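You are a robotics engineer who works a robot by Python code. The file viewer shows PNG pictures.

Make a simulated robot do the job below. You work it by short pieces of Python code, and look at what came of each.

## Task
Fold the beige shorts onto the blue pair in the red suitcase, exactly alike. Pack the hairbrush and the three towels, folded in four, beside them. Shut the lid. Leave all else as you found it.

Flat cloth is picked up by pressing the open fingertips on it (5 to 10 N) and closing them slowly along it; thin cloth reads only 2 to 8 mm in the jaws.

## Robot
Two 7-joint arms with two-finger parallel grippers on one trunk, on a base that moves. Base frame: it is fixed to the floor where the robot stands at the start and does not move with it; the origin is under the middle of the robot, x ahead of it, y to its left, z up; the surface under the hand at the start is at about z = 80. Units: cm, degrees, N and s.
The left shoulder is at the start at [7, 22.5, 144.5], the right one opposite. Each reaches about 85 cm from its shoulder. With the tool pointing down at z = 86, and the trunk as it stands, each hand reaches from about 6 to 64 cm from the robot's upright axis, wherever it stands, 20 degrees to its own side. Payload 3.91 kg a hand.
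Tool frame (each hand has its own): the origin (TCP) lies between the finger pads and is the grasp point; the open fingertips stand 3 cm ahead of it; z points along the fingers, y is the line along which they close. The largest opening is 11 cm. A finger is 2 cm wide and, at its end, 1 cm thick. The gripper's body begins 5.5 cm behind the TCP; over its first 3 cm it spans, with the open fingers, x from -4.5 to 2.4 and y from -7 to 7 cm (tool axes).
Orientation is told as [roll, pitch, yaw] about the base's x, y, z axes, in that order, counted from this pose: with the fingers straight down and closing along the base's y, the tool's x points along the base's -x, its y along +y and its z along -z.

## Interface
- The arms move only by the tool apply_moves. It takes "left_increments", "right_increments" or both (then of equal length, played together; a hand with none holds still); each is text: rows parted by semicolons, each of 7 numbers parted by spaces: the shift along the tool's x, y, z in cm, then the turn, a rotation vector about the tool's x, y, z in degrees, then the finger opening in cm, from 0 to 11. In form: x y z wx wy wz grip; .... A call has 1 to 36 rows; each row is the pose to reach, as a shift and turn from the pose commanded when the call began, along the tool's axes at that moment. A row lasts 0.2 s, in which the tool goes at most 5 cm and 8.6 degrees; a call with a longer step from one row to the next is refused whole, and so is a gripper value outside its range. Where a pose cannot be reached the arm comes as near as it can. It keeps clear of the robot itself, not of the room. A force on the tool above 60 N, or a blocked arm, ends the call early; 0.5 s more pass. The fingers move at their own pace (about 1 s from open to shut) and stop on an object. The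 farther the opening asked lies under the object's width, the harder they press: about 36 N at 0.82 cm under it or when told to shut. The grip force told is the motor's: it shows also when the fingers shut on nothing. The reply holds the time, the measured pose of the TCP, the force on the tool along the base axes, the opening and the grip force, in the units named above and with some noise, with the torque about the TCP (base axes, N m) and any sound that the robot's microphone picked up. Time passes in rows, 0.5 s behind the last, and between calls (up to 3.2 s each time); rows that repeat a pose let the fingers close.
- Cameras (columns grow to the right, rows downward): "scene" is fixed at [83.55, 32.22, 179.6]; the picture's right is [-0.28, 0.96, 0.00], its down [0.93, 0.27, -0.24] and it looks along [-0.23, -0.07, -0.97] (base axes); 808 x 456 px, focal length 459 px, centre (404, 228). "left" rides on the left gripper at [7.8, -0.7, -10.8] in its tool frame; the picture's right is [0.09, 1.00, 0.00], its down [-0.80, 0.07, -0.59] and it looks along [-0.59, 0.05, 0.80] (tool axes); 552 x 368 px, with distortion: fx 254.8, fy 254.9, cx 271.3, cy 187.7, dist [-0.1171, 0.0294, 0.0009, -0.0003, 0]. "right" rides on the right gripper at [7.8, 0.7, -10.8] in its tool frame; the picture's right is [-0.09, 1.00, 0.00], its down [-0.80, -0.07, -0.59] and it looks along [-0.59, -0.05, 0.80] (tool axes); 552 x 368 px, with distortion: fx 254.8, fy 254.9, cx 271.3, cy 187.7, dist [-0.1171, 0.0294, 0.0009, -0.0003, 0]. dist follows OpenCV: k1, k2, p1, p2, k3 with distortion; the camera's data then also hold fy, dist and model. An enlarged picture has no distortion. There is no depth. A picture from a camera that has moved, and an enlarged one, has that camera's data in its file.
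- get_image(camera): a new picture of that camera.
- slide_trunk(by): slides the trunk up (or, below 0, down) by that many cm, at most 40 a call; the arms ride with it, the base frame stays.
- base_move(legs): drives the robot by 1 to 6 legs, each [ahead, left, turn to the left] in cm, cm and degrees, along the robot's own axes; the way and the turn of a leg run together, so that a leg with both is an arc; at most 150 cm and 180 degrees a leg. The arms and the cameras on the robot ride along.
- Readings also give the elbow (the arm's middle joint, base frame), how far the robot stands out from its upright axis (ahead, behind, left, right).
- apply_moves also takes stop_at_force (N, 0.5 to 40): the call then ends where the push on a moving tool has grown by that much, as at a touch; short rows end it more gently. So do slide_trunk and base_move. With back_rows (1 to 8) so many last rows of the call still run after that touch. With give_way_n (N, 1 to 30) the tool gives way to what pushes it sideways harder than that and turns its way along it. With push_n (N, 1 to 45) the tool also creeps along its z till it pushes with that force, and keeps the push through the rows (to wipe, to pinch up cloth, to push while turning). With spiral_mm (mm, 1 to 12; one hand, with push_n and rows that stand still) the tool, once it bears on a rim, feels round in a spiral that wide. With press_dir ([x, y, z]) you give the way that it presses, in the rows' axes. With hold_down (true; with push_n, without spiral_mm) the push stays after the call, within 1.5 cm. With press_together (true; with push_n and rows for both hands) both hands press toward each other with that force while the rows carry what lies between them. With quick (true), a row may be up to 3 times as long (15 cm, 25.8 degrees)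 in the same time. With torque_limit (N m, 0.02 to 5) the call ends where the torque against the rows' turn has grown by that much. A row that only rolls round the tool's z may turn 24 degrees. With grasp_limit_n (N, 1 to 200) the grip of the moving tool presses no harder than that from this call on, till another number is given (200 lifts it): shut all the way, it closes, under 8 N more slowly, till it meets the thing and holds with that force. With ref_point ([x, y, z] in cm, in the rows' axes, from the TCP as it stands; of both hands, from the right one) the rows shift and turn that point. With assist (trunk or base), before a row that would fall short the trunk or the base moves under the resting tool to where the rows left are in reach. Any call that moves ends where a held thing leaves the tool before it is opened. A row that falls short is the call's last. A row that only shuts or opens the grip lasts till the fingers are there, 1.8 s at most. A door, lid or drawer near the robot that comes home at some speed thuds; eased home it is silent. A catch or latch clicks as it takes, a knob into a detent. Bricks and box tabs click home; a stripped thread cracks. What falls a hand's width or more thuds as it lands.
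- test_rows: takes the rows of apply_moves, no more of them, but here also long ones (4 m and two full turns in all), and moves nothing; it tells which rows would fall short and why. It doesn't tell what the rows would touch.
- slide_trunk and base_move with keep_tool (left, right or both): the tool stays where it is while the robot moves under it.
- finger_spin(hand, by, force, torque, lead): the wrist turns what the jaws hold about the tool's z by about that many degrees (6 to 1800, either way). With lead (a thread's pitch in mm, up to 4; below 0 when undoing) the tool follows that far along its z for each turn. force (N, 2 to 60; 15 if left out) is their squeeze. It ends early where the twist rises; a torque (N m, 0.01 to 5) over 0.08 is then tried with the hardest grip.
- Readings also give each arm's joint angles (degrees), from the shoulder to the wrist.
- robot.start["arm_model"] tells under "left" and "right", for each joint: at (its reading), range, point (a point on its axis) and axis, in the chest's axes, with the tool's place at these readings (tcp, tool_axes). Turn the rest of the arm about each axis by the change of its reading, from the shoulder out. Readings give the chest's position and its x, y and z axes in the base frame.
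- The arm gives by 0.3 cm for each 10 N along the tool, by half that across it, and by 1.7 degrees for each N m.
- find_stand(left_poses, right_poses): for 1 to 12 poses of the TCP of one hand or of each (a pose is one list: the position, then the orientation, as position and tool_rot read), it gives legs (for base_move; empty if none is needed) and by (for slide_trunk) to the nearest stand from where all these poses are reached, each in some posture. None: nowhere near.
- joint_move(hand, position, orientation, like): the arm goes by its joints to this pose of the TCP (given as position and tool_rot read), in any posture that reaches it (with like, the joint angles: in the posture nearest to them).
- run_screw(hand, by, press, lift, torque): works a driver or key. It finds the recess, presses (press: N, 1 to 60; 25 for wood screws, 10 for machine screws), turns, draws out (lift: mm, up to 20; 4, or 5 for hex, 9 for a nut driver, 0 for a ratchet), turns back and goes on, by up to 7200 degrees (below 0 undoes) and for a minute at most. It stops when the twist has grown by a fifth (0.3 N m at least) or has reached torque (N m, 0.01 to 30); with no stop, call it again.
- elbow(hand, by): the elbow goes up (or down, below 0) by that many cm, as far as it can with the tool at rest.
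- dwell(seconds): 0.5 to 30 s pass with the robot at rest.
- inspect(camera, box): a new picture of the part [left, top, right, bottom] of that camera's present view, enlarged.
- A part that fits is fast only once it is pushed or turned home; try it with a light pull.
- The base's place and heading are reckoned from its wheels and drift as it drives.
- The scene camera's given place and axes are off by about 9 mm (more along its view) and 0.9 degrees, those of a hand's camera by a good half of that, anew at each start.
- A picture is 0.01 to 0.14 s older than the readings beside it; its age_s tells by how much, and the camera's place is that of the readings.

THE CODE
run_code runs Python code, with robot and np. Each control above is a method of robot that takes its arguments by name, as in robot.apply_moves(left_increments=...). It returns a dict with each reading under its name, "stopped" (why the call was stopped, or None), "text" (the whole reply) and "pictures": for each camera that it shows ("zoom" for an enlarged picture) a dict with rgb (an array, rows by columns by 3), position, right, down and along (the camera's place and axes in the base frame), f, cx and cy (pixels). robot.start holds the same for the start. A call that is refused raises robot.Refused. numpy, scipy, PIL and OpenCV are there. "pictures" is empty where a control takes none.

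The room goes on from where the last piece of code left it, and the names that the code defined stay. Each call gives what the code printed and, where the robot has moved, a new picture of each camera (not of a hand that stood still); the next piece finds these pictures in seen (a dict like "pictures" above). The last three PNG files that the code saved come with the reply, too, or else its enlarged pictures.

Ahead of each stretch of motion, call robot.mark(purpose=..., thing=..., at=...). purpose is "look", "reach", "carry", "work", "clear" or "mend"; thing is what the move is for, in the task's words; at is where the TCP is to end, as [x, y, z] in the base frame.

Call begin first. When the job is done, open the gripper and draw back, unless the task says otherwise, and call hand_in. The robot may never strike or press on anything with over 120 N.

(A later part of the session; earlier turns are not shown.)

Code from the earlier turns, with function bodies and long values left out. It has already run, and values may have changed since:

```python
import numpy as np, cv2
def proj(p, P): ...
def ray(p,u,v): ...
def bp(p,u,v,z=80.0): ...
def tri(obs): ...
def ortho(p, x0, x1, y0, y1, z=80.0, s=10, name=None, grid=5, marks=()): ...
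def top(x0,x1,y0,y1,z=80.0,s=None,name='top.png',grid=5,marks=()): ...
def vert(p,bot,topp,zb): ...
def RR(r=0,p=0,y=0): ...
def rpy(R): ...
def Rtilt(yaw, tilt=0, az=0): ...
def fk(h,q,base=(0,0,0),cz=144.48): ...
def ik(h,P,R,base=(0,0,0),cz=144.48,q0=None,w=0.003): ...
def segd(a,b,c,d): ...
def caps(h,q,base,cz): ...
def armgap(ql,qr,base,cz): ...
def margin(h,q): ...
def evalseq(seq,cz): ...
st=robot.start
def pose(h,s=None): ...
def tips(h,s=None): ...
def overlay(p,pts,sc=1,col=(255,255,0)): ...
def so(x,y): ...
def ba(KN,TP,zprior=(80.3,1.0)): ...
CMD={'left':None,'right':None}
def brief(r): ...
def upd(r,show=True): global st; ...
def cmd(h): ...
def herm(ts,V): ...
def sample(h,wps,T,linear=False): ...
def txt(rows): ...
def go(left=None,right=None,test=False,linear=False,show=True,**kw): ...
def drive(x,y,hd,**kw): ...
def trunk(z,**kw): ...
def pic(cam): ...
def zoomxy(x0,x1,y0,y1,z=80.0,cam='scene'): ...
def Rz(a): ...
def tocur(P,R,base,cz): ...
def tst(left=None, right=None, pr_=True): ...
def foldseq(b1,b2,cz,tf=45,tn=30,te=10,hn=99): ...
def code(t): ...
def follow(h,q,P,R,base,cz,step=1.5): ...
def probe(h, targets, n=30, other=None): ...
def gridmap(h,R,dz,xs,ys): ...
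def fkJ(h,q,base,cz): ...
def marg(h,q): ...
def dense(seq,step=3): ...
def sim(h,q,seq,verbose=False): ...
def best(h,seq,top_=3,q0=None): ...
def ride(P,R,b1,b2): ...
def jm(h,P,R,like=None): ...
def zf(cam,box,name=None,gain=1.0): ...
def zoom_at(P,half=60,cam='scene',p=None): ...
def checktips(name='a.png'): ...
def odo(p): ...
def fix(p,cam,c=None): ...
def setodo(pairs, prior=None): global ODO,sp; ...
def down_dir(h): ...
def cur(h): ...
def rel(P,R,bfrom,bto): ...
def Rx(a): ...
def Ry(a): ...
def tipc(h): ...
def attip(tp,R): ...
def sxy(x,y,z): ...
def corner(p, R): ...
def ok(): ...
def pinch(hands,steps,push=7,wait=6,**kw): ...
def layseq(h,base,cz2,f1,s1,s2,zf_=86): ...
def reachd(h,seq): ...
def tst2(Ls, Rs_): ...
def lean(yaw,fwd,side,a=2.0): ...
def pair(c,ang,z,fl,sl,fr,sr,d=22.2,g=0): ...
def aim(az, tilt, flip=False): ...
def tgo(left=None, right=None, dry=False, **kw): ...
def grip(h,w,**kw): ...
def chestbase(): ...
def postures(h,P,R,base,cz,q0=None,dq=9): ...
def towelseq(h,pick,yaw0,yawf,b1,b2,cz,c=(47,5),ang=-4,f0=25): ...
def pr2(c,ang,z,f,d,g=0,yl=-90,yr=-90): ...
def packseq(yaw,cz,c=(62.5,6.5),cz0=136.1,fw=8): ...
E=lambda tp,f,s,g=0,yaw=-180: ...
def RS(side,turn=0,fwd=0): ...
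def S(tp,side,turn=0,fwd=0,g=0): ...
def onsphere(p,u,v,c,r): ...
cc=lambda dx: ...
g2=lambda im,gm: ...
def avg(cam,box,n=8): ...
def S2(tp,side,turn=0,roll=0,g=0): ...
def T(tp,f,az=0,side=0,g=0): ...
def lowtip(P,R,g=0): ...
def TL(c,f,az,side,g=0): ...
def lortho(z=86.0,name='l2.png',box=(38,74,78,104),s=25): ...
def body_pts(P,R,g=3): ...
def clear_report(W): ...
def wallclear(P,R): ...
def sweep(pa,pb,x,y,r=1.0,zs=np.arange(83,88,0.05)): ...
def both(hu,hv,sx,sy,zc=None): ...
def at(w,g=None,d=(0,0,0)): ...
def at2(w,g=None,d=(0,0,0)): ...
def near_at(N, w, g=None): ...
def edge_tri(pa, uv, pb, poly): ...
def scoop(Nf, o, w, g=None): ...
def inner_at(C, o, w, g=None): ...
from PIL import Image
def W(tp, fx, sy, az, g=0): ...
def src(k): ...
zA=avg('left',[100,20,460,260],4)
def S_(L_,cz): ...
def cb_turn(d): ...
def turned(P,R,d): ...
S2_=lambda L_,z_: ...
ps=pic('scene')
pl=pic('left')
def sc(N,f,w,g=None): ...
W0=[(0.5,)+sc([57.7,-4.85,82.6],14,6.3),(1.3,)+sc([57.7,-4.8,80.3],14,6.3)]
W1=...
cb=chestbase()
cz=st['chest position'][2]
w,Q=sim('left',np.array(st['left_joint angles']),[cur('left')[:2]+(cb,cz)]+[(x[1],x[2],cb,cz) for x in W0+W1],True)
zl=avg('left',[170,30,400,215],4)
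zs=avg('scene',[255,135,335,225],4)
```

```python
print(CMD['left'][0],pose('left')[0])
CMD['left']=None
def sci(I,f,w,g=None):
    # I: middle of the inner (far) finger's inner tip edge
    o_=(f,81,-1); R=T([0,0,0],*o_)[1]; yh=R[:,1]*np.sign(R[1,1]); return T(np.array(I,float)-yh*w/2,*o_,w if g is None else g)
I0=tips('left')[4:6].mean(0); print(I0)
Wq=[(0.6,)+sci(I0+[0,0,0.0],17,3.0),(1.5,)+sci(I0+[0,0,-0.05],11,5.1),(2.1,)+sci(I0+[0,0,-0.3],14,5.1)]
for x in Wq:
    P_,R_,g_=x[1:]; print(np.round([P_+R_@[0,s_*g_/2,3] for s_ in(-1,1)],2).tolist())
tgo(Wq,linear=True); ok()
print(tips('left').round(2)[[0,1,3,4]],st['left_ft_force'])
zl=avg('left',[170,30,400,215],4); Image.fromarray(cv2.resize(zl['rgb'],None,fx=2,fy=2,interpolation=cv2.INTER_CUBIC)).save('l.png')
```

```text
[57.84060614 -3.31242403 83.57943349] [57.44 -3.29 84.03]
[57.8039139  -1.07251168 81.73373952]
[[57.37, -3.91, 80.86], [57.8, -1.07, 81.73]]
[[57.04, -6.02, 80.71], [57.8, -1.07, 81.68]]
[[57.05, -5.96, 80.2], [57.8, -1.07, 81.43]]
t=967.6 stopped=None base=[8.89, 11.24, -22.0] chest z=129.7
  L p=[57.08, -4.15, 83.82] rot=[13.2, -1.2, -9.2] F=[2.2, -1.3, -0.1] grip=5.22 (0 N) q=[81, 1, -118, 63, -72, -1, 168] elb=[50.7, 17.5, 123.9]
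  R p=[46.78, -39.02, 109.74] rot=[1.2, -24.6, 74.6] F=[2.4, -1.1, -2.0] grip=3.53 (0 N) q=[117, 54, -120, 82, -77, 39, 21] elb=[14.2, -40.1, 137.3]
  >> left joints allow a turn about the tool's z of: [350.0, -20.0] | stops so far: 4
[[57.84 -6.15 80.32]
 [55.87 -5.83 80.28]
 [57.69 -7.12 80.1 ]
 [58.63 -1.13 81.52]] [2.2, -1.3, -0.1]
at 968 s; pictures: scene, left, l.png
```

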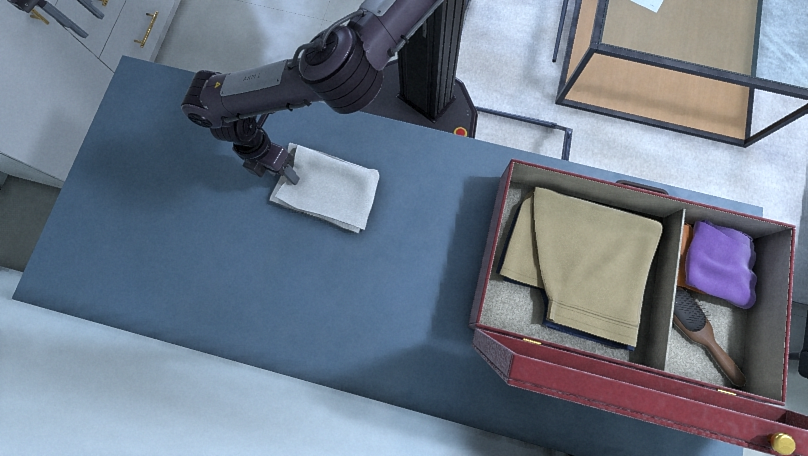

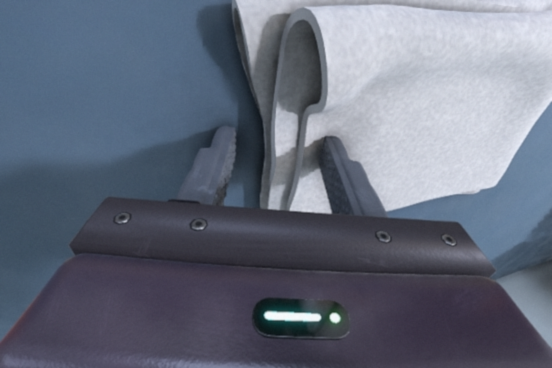

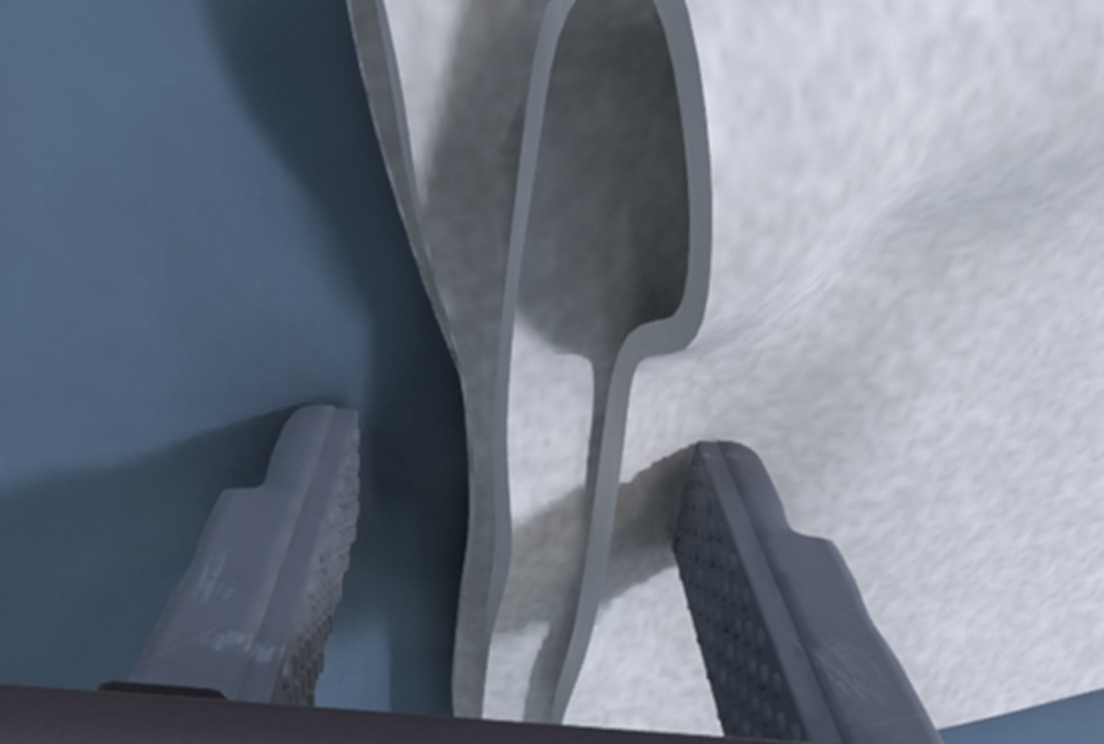

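```python
Wq=[(0.6,)+sc([57.0,-5.8,80.45],23,5.1),(1.1,)+sc([57.15,-4.9,80.45],23,5.6),(1.8,)+sc([57.2,-4.9,80.12],14,5.4)]
tgo(Wq,linear=True); ok()
print(tips('left').round(2)[[0,1,3,4,5]],st['left_ft_force'])
I0=tips('left')[4:6].mean(0); N0=tips('left')[0:2].mean(0)
W1=[(1.0,)+sc([57.35,-3.8,80.12],16.5,4.3),(1.9,)+sc([57.5,-2.8,80.17],21,3.3),(2.6,)+sc([57.6,-2.1,80.3],24,2.5)]
tgo(W1,linear=True); ok()
print(tips('left').round(2)[[0,1,3,4,5]],st['left_ft_force'])
zl=avg('left',[170,30,400,215],4); Image.fromarray(cv2.resize(zl['rgb'],None,fx=2,fy=2,interpolation=cv2.INTER_CUBIC)).save('l.png')
zs=avg('scene',[255,135,335,225],4); Image.fromarray(zs['rgb']).save('z.png')
```

```text
t=969.8 stopped=None base=[8.89, 11.24, -22.0] chest z=129.9
  L p=[57.48, -2.96, 83.83] rot=[13.7, -1.1, -9.2] F=[2.8, -2.2, 4.5] grip=5.47 (0 N) q=[82, 2, -119, 65, -72, 0, 169] elb=[51.1, 18.0, 124.4]
  R p=[46.76, -38.9, 109.66] rot=[1.3, -24.7, 74.7] F=[1.5, -1.1, -0.1] grip=3.53 (0 N) q=[117, 54, -120, 82, -77, 38, 21] elb=[14.3, -40.1, 137.4]
  >> left joints allow a turn about the tool's z of: [350.0, -10.0] | stops so far: 4
[[58.22 -5.05 80.29]
 [56.25 -4.73 80.25]
 [58.07 -6.01 80.05]
 [59.05  0.2  81.58]
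 [57.07  0.52 81.54]] [2.8, -2.2, 4.5]
t=972.8 stopped=None base=[8.89, 11.24, -22.0] chest z=129.9
  L p=[57.48, -2.23, 83.68] rot=[23.6, -1.0, -9.2] F=[1.3, -4.3, 3.3] grip=2.45 (2 N) q=[79, -7, -123, 53, -80, 3, 167] elb=[48.6, 14.0, 123.2]
  R p=[46.75, -39.02, 109.7] rot=[1.2, -24.7, 74.6] F=[-0.2, -0.8, -1.9] grip=3.53 (0 N) q=[117, 54, -120, 82, -77, 38, 21] elb=[14.3, -40.1, 137.4]
  >> left joints allow a turn about the tool's z of: [340.0, -10.0] | stops so far: 4
[[58.54 -2.32 80.46]
 [56.56 -2.   80.42]
 [58.4  -3.23 80.06]
 [58.88 -0.1  81.44]
 [56.9   0.22 81.4 ]] [1.3, -4.3, 3.3]
at 973 s; pictures: scene, left, l.png, z.png
```

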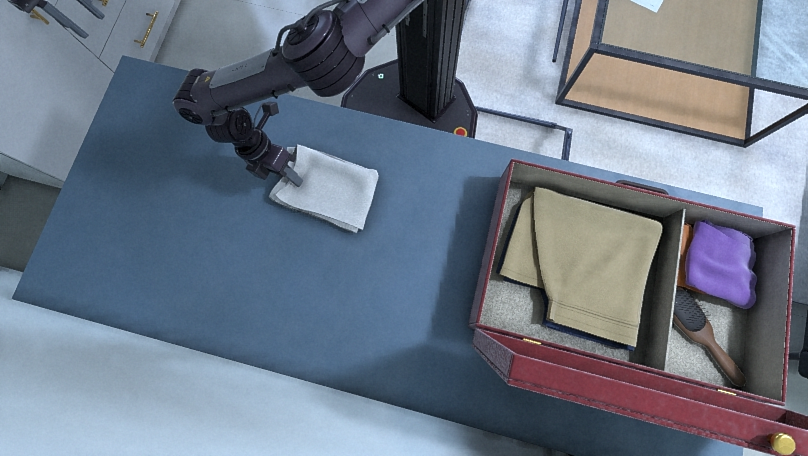

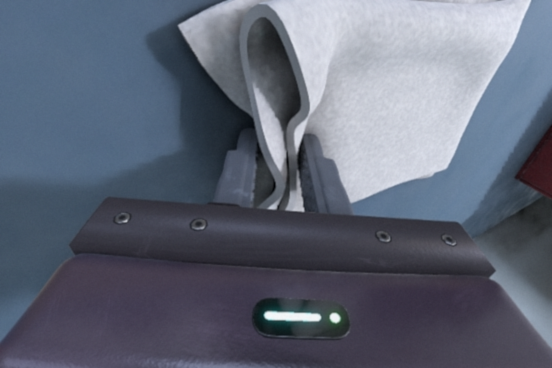

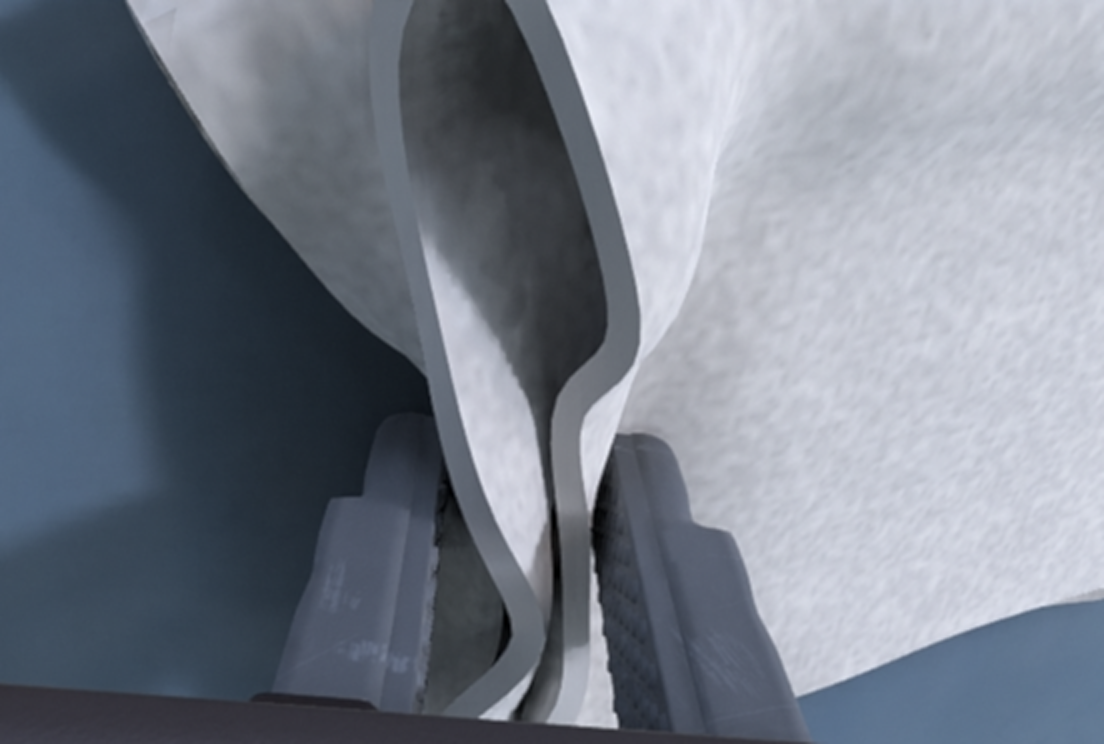

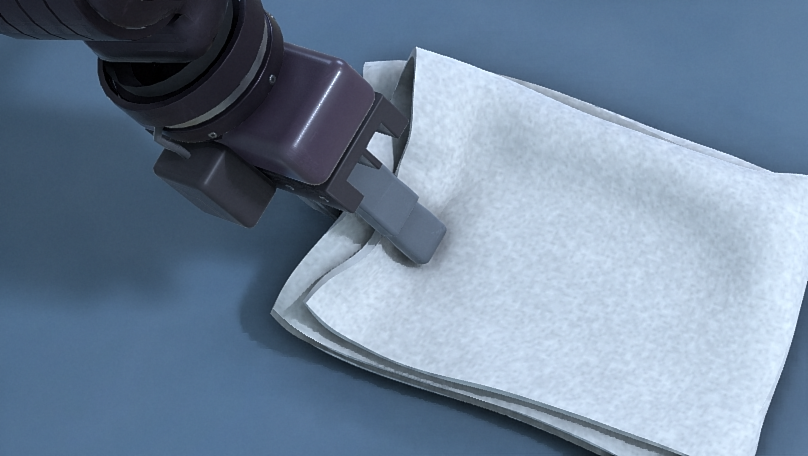

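```python
W2=[(0.5,)+sc([57.65,-1.75,80.4],24,1.8),(0.7,)+sc([57.65,-1.7,80.45],24,1.7,0),(1.7,)+sc([57.65,-1.7,80.5],24,1.6,0)]
tgo(W2,linear=True,grasp_limit_n=36); ok()
print(st['left_grip_width'],st['left_grip_force'])
robot.mark(purpose='carry',thing='grey towel',at=[57.7,0.5,89])
tgo([(1.3,)+T([57.7,0.8,86],12,80,-2,0)]); ok()
zl=avg('left',[130,0,430,215],4); Image.fromarray(cv2.resize(zl['rgb'],None,fx=2,fy=2,interpolation=cv2.INTER_CUBIC)).save('l.png')
zs=avg('scene',[265,130,395,240],4); Image.fromarray(zs['rgb']).save('z.png')
zr=avg('right',[235,130,325,200],6); Image.fromarray(cv2.resize(zr['rgb'],None,fx=2,fy=2,interpolation=cv2.INTER_CUBIC)).save('r.png')
```

```text
t=975.8 stopped=None base=[8.89, 11.24, -22.0] chest z=129.9
  L p=[57.45, -2.07, 83.75] rot=[24.2, -1.2, -9.5] F=[2.3, -1.0, 5.6] grip=1.26 (34 N) q=[79, -7, -123, 53, -80, 3, 167] elb=[48.6, 13.9, 123.2]
  R p=[46.76, -38.96, 109.67] rot=[1.3, -24.7, 74.7] F=[0.6, -0.5, -1.7] grip=3.53 (0 N) q=[117, 54, -120, 82, -77, 38, 21] elb=[14.3, -40.1, 137.4]
  >> left joints allow a turn about the tool's z of: [340.0, -10.0] | stops so far: 4
1.26 34.4
t=978.1 stopped=None base=[8.89, 11.24, -22.0] chest z=129.9
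  L p=[57.57, 0.27, 88.76] rot=[12.0, -1.9, -10.7] F=[0.4, -2.3, -2.2] grip=1.15 (31 N) q=[88, 13, -115, 82, -74, -3, 171] elb=[53.2, 23.5, 127.6]
  R p=[46.8, -39.0, 109.67] rot=[1.3, -24.7, 74.7] F=[-0.5, -1.1, -2.1] grip=3.53 (0 N) q=[117, 54, -120, 82, -77, 38, 21] elb=[14.2, -40.1, 137.4]
  >> left joints allow a turn about the tool's z of: [360.0, 0.0] | stops so far: 4
at 978 s; pictures: scene, left, l.png, z.png, r.png
```

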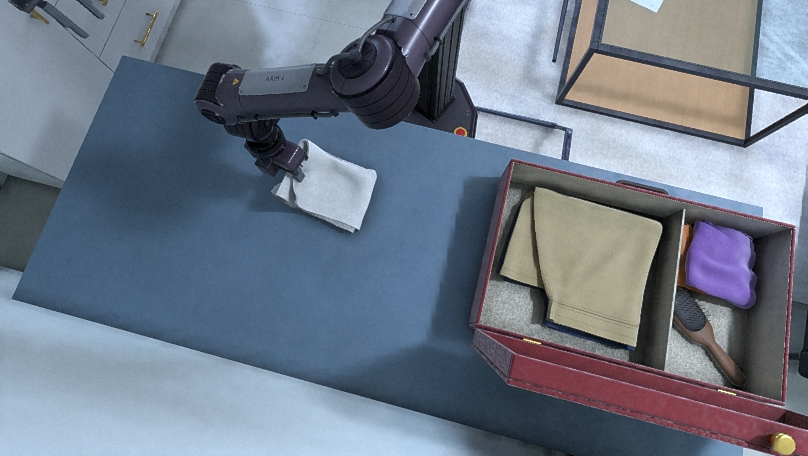

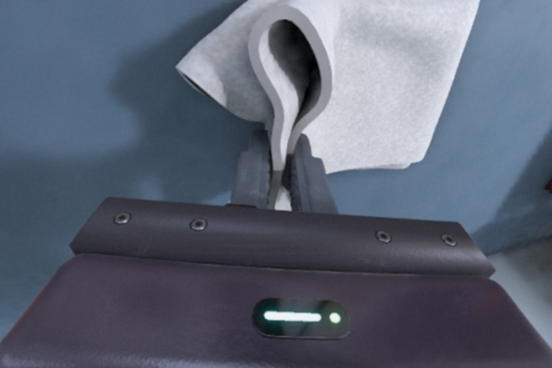

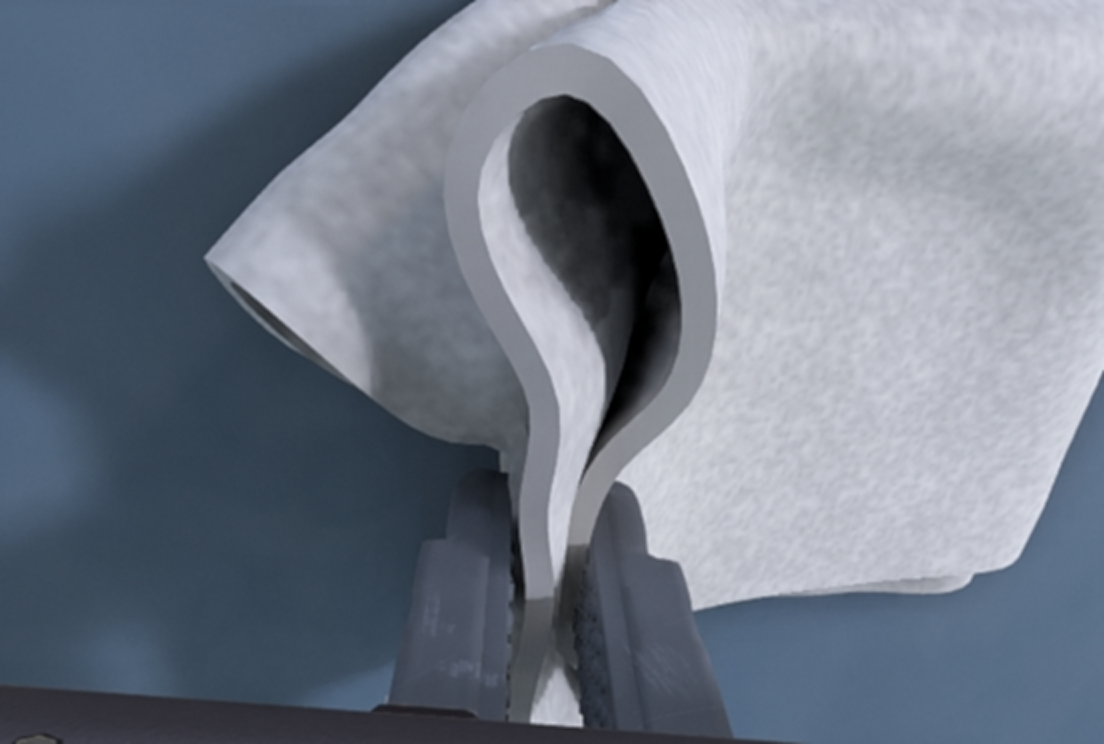

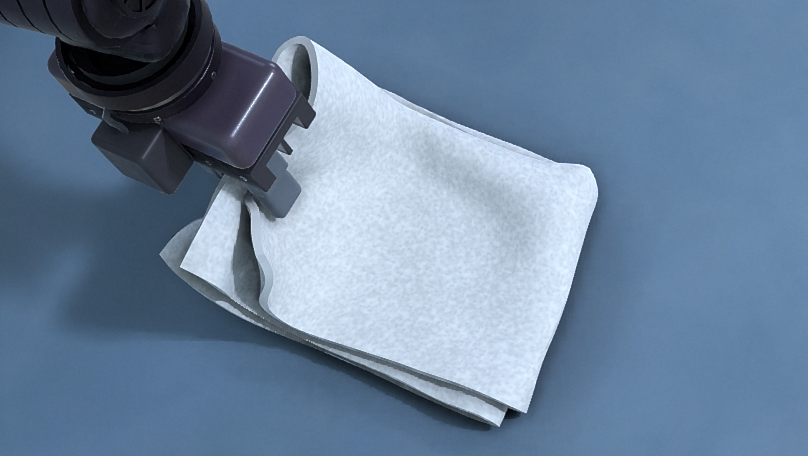

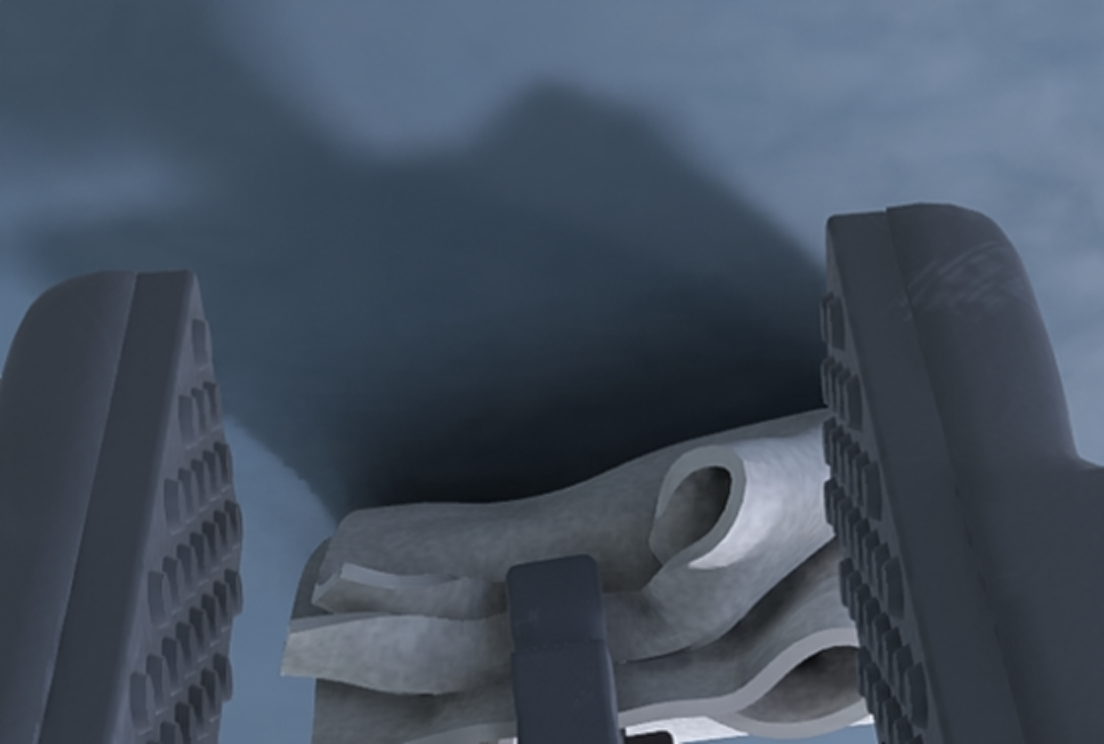

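```python
robot.mark(purpose='carry',thing='grey towel',at=[59,14,113])
tgo([(1.0,)+T([58,6.5,93],8,76,-3,0),(2.0,)+T([59,13,100],4,70,-5,0)]); ok()
trunk(140); ok()
print(tipc('left'))
zl=avg('left',[100,0,460,240],4); Image.fromarray(cv2.resize(zl['rgb'],None,fx=2,fy=2,interpolation=cv2.INTER_CUBIC)).save('l.png')
zs=avg('scene',[265,110,415,240],4); Image.fromarray(zs['rgb']).save('z.png')
pr=pic('right'); print(proj(pr,tipc('left')),proj(pr,tipc('left')-[0,0,20]))
zr=avg('right',[200,130,350,250],6); Image.fromarray(cv2.resize(zr['rgb'][::-1,::-1].copy(),None,fx=2,fy=2,interpolation=cv2.INTER_CUBIC)).save('r.png')
```

```text
t=980.5 stopped=None base=[8.89, 11.24, -22.0] chest z=129.7
  L p=[58.89, 12.93, 102.82] rot=[3.4, -5.0, -20.3] F=[1.6, -1.5, -3.1] grip=1.15 (31 N) q=[113, 49, -118, 117, -74, 2, 157] elb=[50.2, 42.4, 136.8]
  R p=[46.76, -38.92, 109.58] rot=[1.4, -24.7, 74.8] F=[0.8, -0.7, -2.1] grip=3.53 (0 N) q=[116, 54, -119, 81, -78, 38, 20] elb=[14.3, -40.1, 137.1]
  >> left joints allow a turn about the tool's z of: [340.0, -10.0] | stops so far: 4
t=982.5 stopped=None base=[8.89, 11.24, -22.0] chest z=139.9
  L p=[58.81, 12.89, 113.0] rot=[3.5, -5.0, -20.5] F=[1.2, -0.3, -1.9] grip=1.15 (31 N) q=[113, 50, -118, 117, -74, 2, 157] elb=[50.1, 42.6, 147.0]
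  R p=[46.79, -38.91, 119.8] rot=[1.5, -24.6, 74.7] F=[3.1, -1.5, -1.3] grip=3.53 (0 N) q=[117, 54, -120, 82, -77, 39, 21] elb=[14.2, -40.1, 147.6]
  >> stops so far: 4
[ 59.11859122  12.97015045 110.01699022]
[292.47526891 256.39164436] [285.77179645 188.39381088]
at 983 s; pictures: scene, right, left, l.png, z.png, r.png
```

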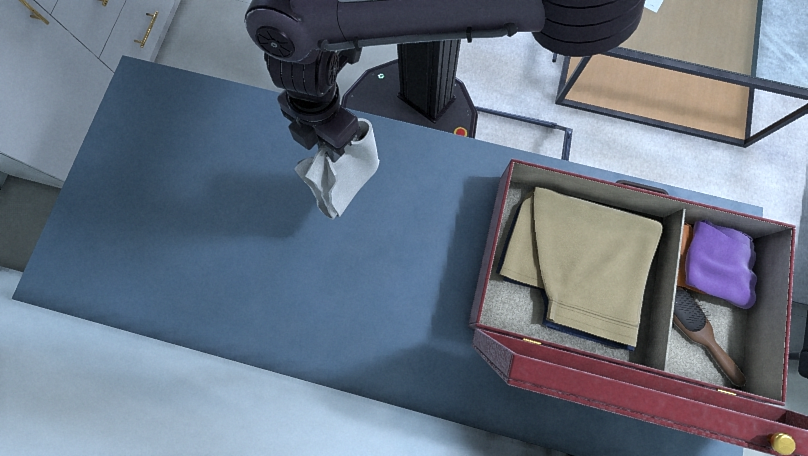

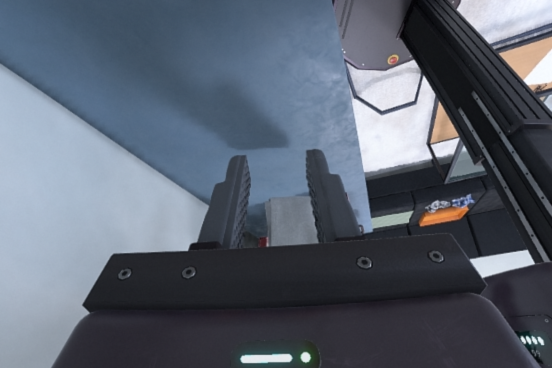

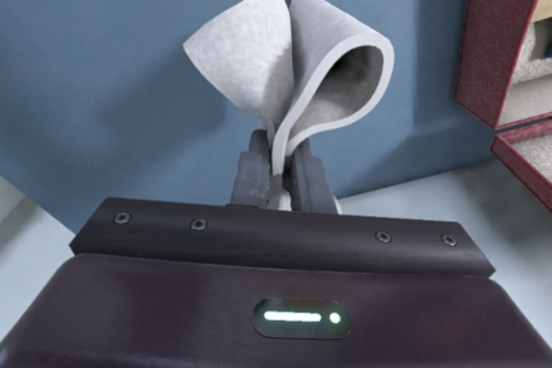

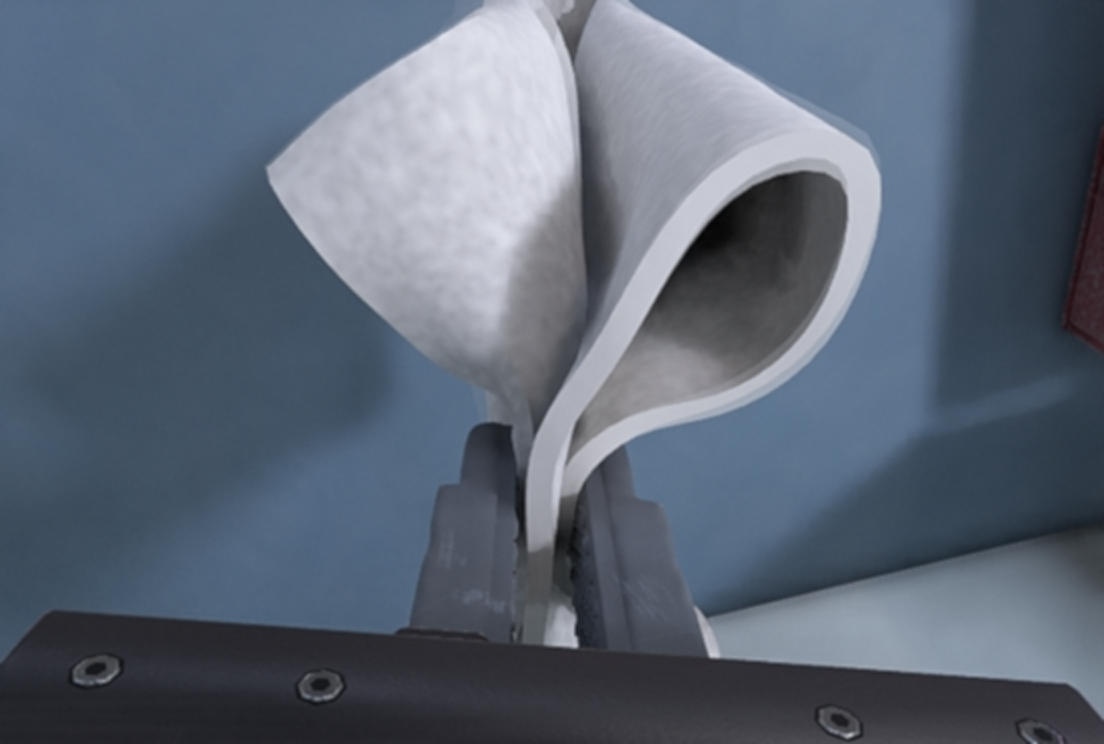

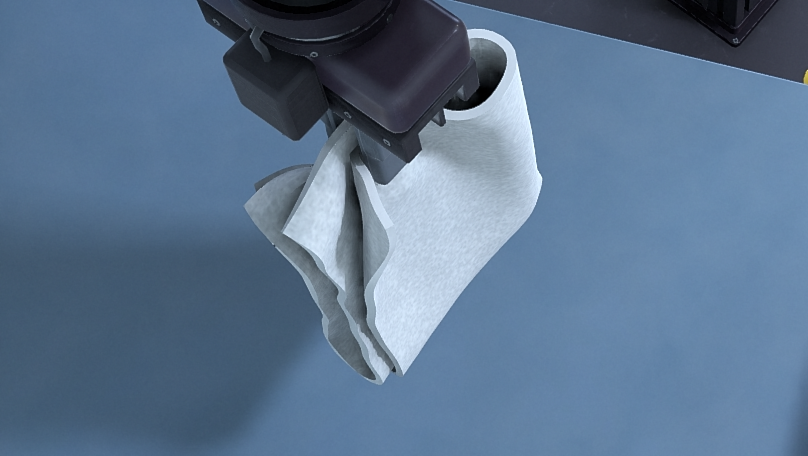

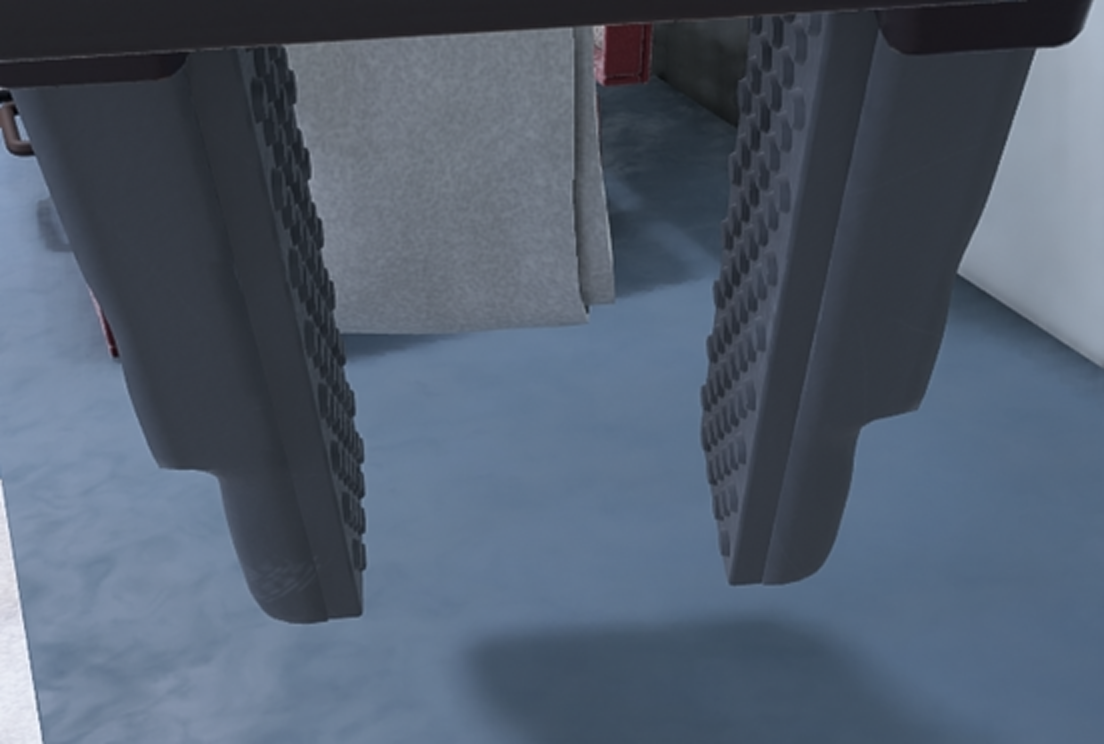

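```python
for zz in (91,92,93):
    a=bp(zs,392,378,zz); b=bp(zs,541,185,zz); d_=b-a
    print(zz,a.round(1),b.round(1),np.linalg.norm(d_).round(1),np.degrees(np.arctan2(d_[1],d_[0])).round(0))
print(tri([(zs,380,383),(zr,552-588/2,372-322/2)]))
cb=chestbase(); q0=np.array(st['left_joint angles'])
out2=[W([64,30,112],22,4,52),W([63,54,113],33,24,29),W([55,78,113.5],38,28,12),T([46,90.5,113.5],38,4,18)]
seq=[cur('left')[:2]+(cb,139.9)]+[w[:2]+(cb,139.9) for w in out2]
w,Q=sim('left',q0,seq,True); print(w)
tgo([(t,)+x for t,x in zip((1.6,3.3,4.9,6.2),out2)],dry=True)
```

```text
91 [65. 13. 91.] [51.3 17.6 91. ] 14.4 162.0
92 [65.2 13.2 92. ] [51.7 17.7 92. ] 14.3 162.0
93 [65.4 13.4 93. ] [52.  17.9 93. ] 14.1 162.0
(array([65.03174674, 12.86908642, 91.89424762]), [np.float64(0.6624011683697253), np.float64(0.6624011683697187)])
     [ 58.8  12.9 113. ] [ 113.   50. -119.  117.  -75.    2.  156.] 9 j5 elb [ 51.  39. 147.]
     [ 62.9  29.8 114.8] [ 126.   88. -127.  125.  -80.  -20.  109.] 4 j5 elb [ 39.  53. 141.]
     [ 61.4  53.  115.3] [ 115.  129. -109.  121.  -66.  -40.   24.] 18 j5 elb [ 20.  55. 132.]
     [ 53.2  76.9 115.6] [107. 143. -98.  91. -45. -11. -37.] 4 j2 elb [ 12.  53. 133.]
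     [ 44.2  89.6 115.7] [ 96. 131. -96.  50. -51.  19. -56.] 16 j2 elb [ 17.  55. 138.]
(0.0, 'j5', '8/30')
6.2 s every row is in reach
at 983 s; pictures: scene
```

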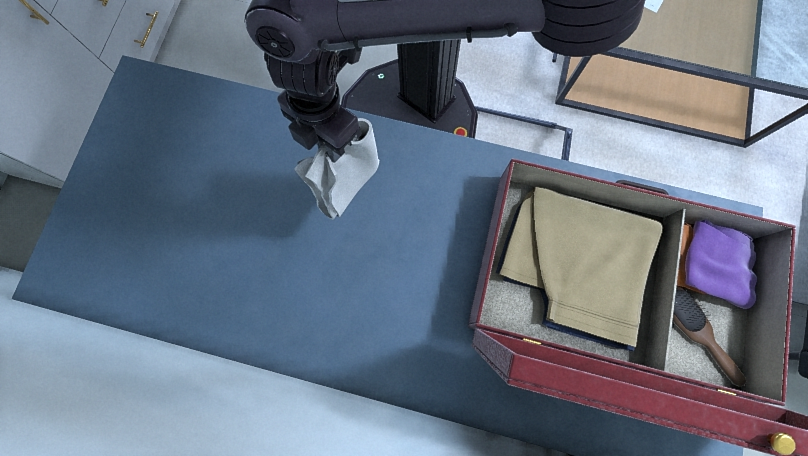

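```python
out2=[W([64,29,111.5],27,7,52),W([63,54,112.5],36,24,29),W([56,77,113],38,28,12),T([47,90.3,113],36,3,20)]
seq=[cur('left')[:2]+(cb,139.9)]+[w[:2]+(cb,139.9) for w in out2]
w,Q=sim('left',q0,seq,False); print(w); assert w[0]>2.5
robot.mark(purpose='carry',thing='grey towel',at=[45,89.5,115])
tgo([(t,)+x for t,x in zip((1.7,3.4,5.0,6.5),out2)]); ok()
print(tipc('left'))
zl=avg('left',[60,0,480,280],4); Image.fromarray(cv2.resize(zl['rgb'],None,fx=2,fy=2,interpolation=cv2.INTER_CUBIC)).save('l.png')
zs=avg('scene',[650,170,808,340],4); Image.fromarray(cv2.resize(zs['rgb'],None,fx=1.6,fy=1.6,interpolation=cv2.INTER_CUBIC)).save('z.png')
```

```text
(1.3, 'j5', '9/30')
Traceback (most recent call last):
  File "code342", line 3, in <module>
    w,Q=sim('left',q0,seq,False); print(w); assert w[0]>2.5
                                                   ^^^^^^^^
AssertionError
at 983 s; pictures: none, as the robot has not moved
```

```python
best=None
for f1,s1,f2,s2 in ((32,8,42,26),(30,14,40,30),(34,12,44,28),(36,6,46,24)):
    o2_=[W([64.5,29,111],f1,s1,52),W([64,54,112],f2,s2,29),W([56.5,77,113],38,28,12),T([47,90.3,113],36,3,20)]
    w,Q=sim('left',q0,[cur('left')[:2]+(cb,139.9)]+[w[:2]+(cb,139.9) for w in o2_],False); print(f1,s1,f2,s2,w)
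    if best is None or w[0]>best[0]: best=(w[0],o2_)
assert best[0]>2.5; out2=best[1]
robot.mark(purpose='carry',thing='grey towel',at=[45,89.5,115])
tgo([(t,)+x for t,x in zip((1.8,3.5,5.1,6.6),out2)]); ok()
print(tipc('left'))
zl=avg('left',[60,0,480,280],4); Image.fromarray(cv2.resize(zl['rgb'],None,fx=2,fy=2,interpolation=cv2.INTER_CUBIC)).save('l.png')
zs=avg('scene',[650,170,808,340],4); Image.fromarray(cv2.resize(zs['rgb'],None,fx=1.6,fy=1.6,interpolation=cv2.INTER_CUBIC)).save('z.png')
```

```text
32 8 42 26 (4.6, 'j2', '21/31')
30 14 40 30 (2.1, 'j5', '9/31')
34 12 44 28 (4.6, 'j2', '20/31')
36 6 46 24 (4.8, 'j2', '19/30')
t=989.9 stopped=None base=[8.89, 11.24, -22.0] chest z=140.0
  L p=[45.31, 89.54, 115.3] rot=[36.2, 20.1, -87.0] F=[2.4, -2.1, -2.3] grip=1.12 (29 N) q=[80, 131, -109, 61, -26, 26, -32] elb=[16.1, 58.7, 142.3]
  R p=[46.79, -38.93, 119.94] rot=[1.4, -24.6, 74.7] F=[1.5, -1.0, -1.8] grip=3.53 (0 N) q=[117, 54, -120, 81, -76, 39, 20] elb=[14.5, -40.0, 147.6]
  >> left joints allow a turn about the tool's z of: [220.0, -280.0] | stops so far: 4
[ 47.   90.3 113. ]
at 992 s; pictures: scene, left, l.png, z.png
```

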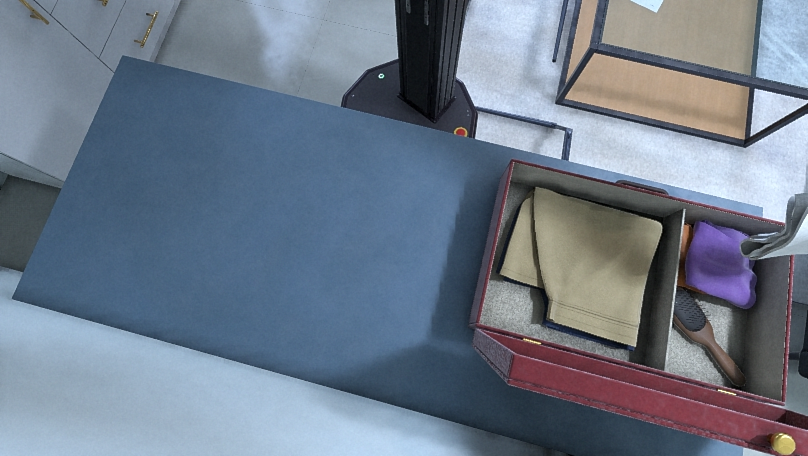

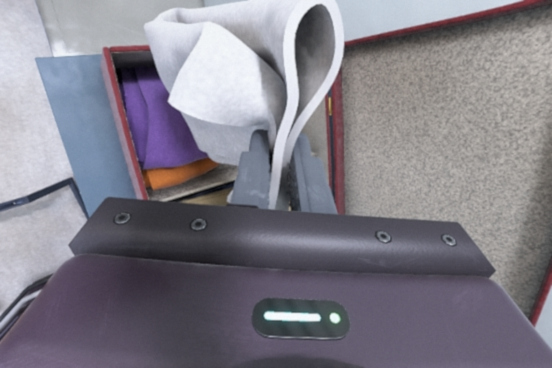

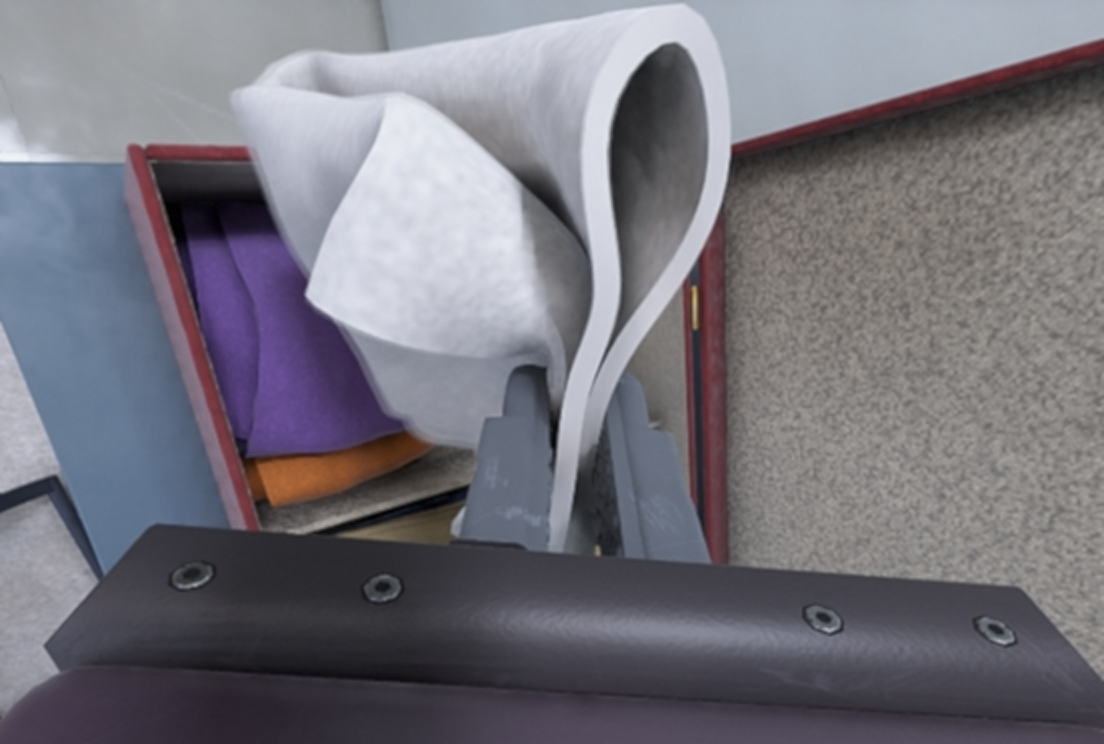

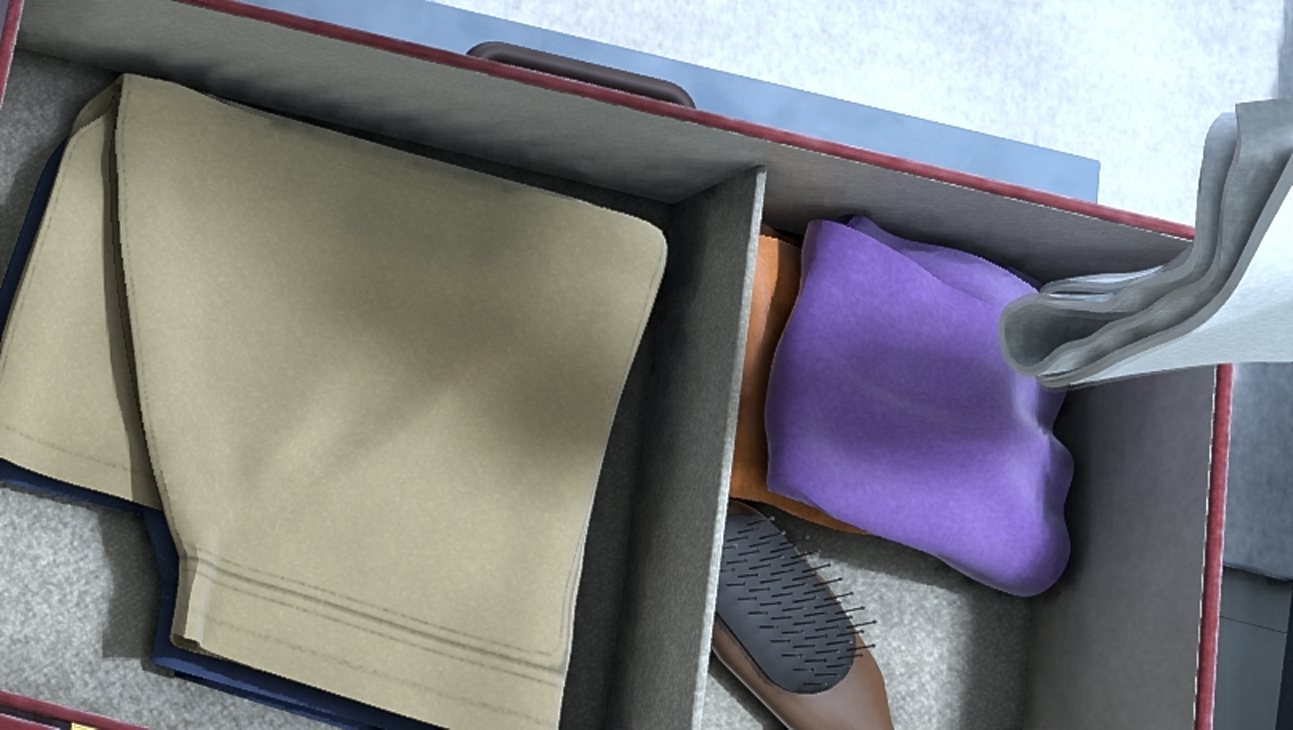

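```python
print('rim corner (hand)',bp(zl,133/2,147/2,91).round(2),'inner',bp(zl,147/2,160/2,91).round(2),'near rim pt',bp(zl,258/2,530/2,91).round(2), 'scene',bp(ps,795.5,227,91).round(2))
print('before turn',bp(zA,123/2,282/2,91).round(2),bp(zA,137/2,297/2,91).round(2),bp(zA,132/2,552/2,91).round(2))
for zz in (92,93,94,95,96,97):
    print(zz,'open corner: scene',bp(zs,1008/1.6,340/1.6,zz).round(1),'hand',bp(zl,400/2,425/2,zz).round(1),bp(zl,450/2,447/2,zz).round(1),'| closed corner hand',bp(zl,235/2,95/2,zz).round(1))
tp=tipc('left'); print(onsphere(zl,235/2,95/2,tp,19.5).round(1), onsphere(zl,400/2,425/2,tp,19.3).round(1))
```

```text
rim corner (hand) [ 40.19 100.98  91.  ] inner [ 40.59 100.5   91.  ] near rim pt [41.38 82.61 91.  ] scene [ 39.88 101.36  91.  ]
before turn [ 39.8  101.07  91.  ] [ 40.31 100.57  91.  ] [40.79 90.87 91.  ]
92 open corner: scene [48. 91. 92.] hand [49.9 87.1 92. ] [52.8 85.2 92. ] | closed corner hand [ 44.6 103.1  92. ]
93 open corner: scene [48.4 90.3 93. ] hand [49.5 87.3 93. ] [52.4 85.4 93. ] | closed corner hand [ 44.4 102.8  93. ]
94 open corner: scene [48.8 89.7 94. ] hand [49.1 87.5 94. ] [51.9 85.7 94. ] | closed corner hand [ 44.2 102.5  94. ]
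95 open corner: scene [49.2 89.  95. ] hand [48.8 87.6 95. ] [51.5 85.9 95. ] | closed corner hand [ 44.  102.2  95. ]
96 open corner: scene [49.6 88.3 96. ] hand [48.4 87.8 96. ] [51.  86.1 96. ] | closed corner hand [ 43.8 101.9  96. ]
97 open corner: scene [50.  87.7 97. ] hand [48.1 88.  97. ] [50.6 86.4 97. ] | closed corner hand [ 43.6 101.7  97. ]
[ 43.5 101.5  97.4] [49.1 87.5 94. ]
at 992 s; pictures: none, as the robot has not moved
```

```python
cb=chestbase(); q0=np.array(st['left_joint angles'])
for o_ in ((48,0,4),(45,-2,5),(50,-3,6),(40,0,5)):
    A=T([45,88.6,111.5],*o_); B=T([45,88.6,103],*o_)
    seq=[cur('left')[:2]+(cb,140.0),A[:2]+(cb,140.0),B[:2]+(cb,131.5),T([50,89.5,99],44,2,12)[:2]+(cb,127.5),T([56,90.5,93],36,6,22)[:2]+(cb,121.5),T([60.5,91,88],30,8,28)[:2]+(cb,116.5)]
    w,Q=sim('left',q0,seq,o_==(48,0,4)); print(o_,w)
for x in (T([56,90.5,93],36,6,22),T([60.5,91,88],30,8,28),T([60.5,91,88],30,8,22),T([60.5,91,88],38,8,20)): print(wallclear(*x[:2]))
```

```text
[ 45.3  89.4 115.3] [  78.  131. -107.   60.  -27.   26.  -32.] 16 j2 elb [ 17.  56. 143.]
     [ 42.8  88.5 113.5] [  90.  127. -117.   42.  -26.   54.  -32.] 20 j2 elb [ 18.  56. 139.]
     [ 42.8  88.5 105. ] [  90.  127. -117.   42.  -26.   54.  -32.] 20 j2 elb [ 18.  56. 131.]
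     [ 47.9  89.  101.1] [  87.  125. -113.   49.  -26.   39.  -32.] 22 j2 elb [ 19.  56. 127.]
     [54.3 89.4 95.3] [  82.  118. -108.   53.  -28.   18.  -28.] 29 j2 elb [ 23.  57. 123.]
     [59.2 89.6 90.3] [  78.  108. -105.   48.  -33.    8.  -25.] 38 j4 elb [ 29.  57. 118.]
(48, 0, 4) (16.4, 'j2', '0/16')
(45, -2, 5) (16.4, 'j2', '0/16')
(50, -3, 6) (16.4, 'j2', '0/16')
(40, 0, 5) (16.4, 'j2', '0/15')
(np.float64(5.7), np.float64(6.5), np.float64(11.4), np.float64(93.9))
(np.float64(8.6), np.float64(2.6), np.float64(10.9), np.float64(89.3))
(np.float64(8.6), np.float64(3.0), np.float64(10.4), np.float64(89.9))
(np.float64(7.2), np.float64(2.9), np.float64(9.8), np.float64(88.7))
at 992 s; pictures: none, as the robot has not moved
```

```python
robot.mark(purpose='carry',thing='grey towel',at=[43,88.8,113.5])
tgo([(1.6,)+T([45,89,111.3],44,-1,3)]); ok()
tp=tipc('left'); print(tp)
zl=avg('left',[20,0,440,280],4); Image.fromarray(cv2.resize(zl['rgb'],None,fx=2,fy=2,interpolation=cv2.INTER_CUBIC)).save('l.png')
zs=avg('scene',[680,170,808,320],4); Image.fromarray(cv2.resize(zs['rgb'],None,fx=1.6,fy=1.6,interpolation=cv2.INTER_CUBIC)).save('z.png')
```

```text
t=995.0 stopped=None base=[8.89, 11.24, -22.0] chest z=140.0
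  L p=[43.07, 89.14, 113.35] rot=[44.1, 3.5, -90.3] F=[-1.4, -1.7, -3.9] grip=1.08 (29 N) q=[90, 124, -122, 38, -26, 56, -31] elb=[19.5, 59.5, 138.7]
  R p=[46.76, -38.94, 119.94] rot=[1.4, -24.6, 74.7] F=[1.4, -0.9, -1.3] grip=3.53 (0 N) q=[117, 54, -120, 81, -76, 39, 20] elb=[14.5, -40.0, 147.6]
  >> left joints allow a turn about the tool's z of: [200.0, -250.0] | stops so far: 4
[ 45.   89.  111.3]
at 995 s; pictures: scene, left, l.png, z.png
```

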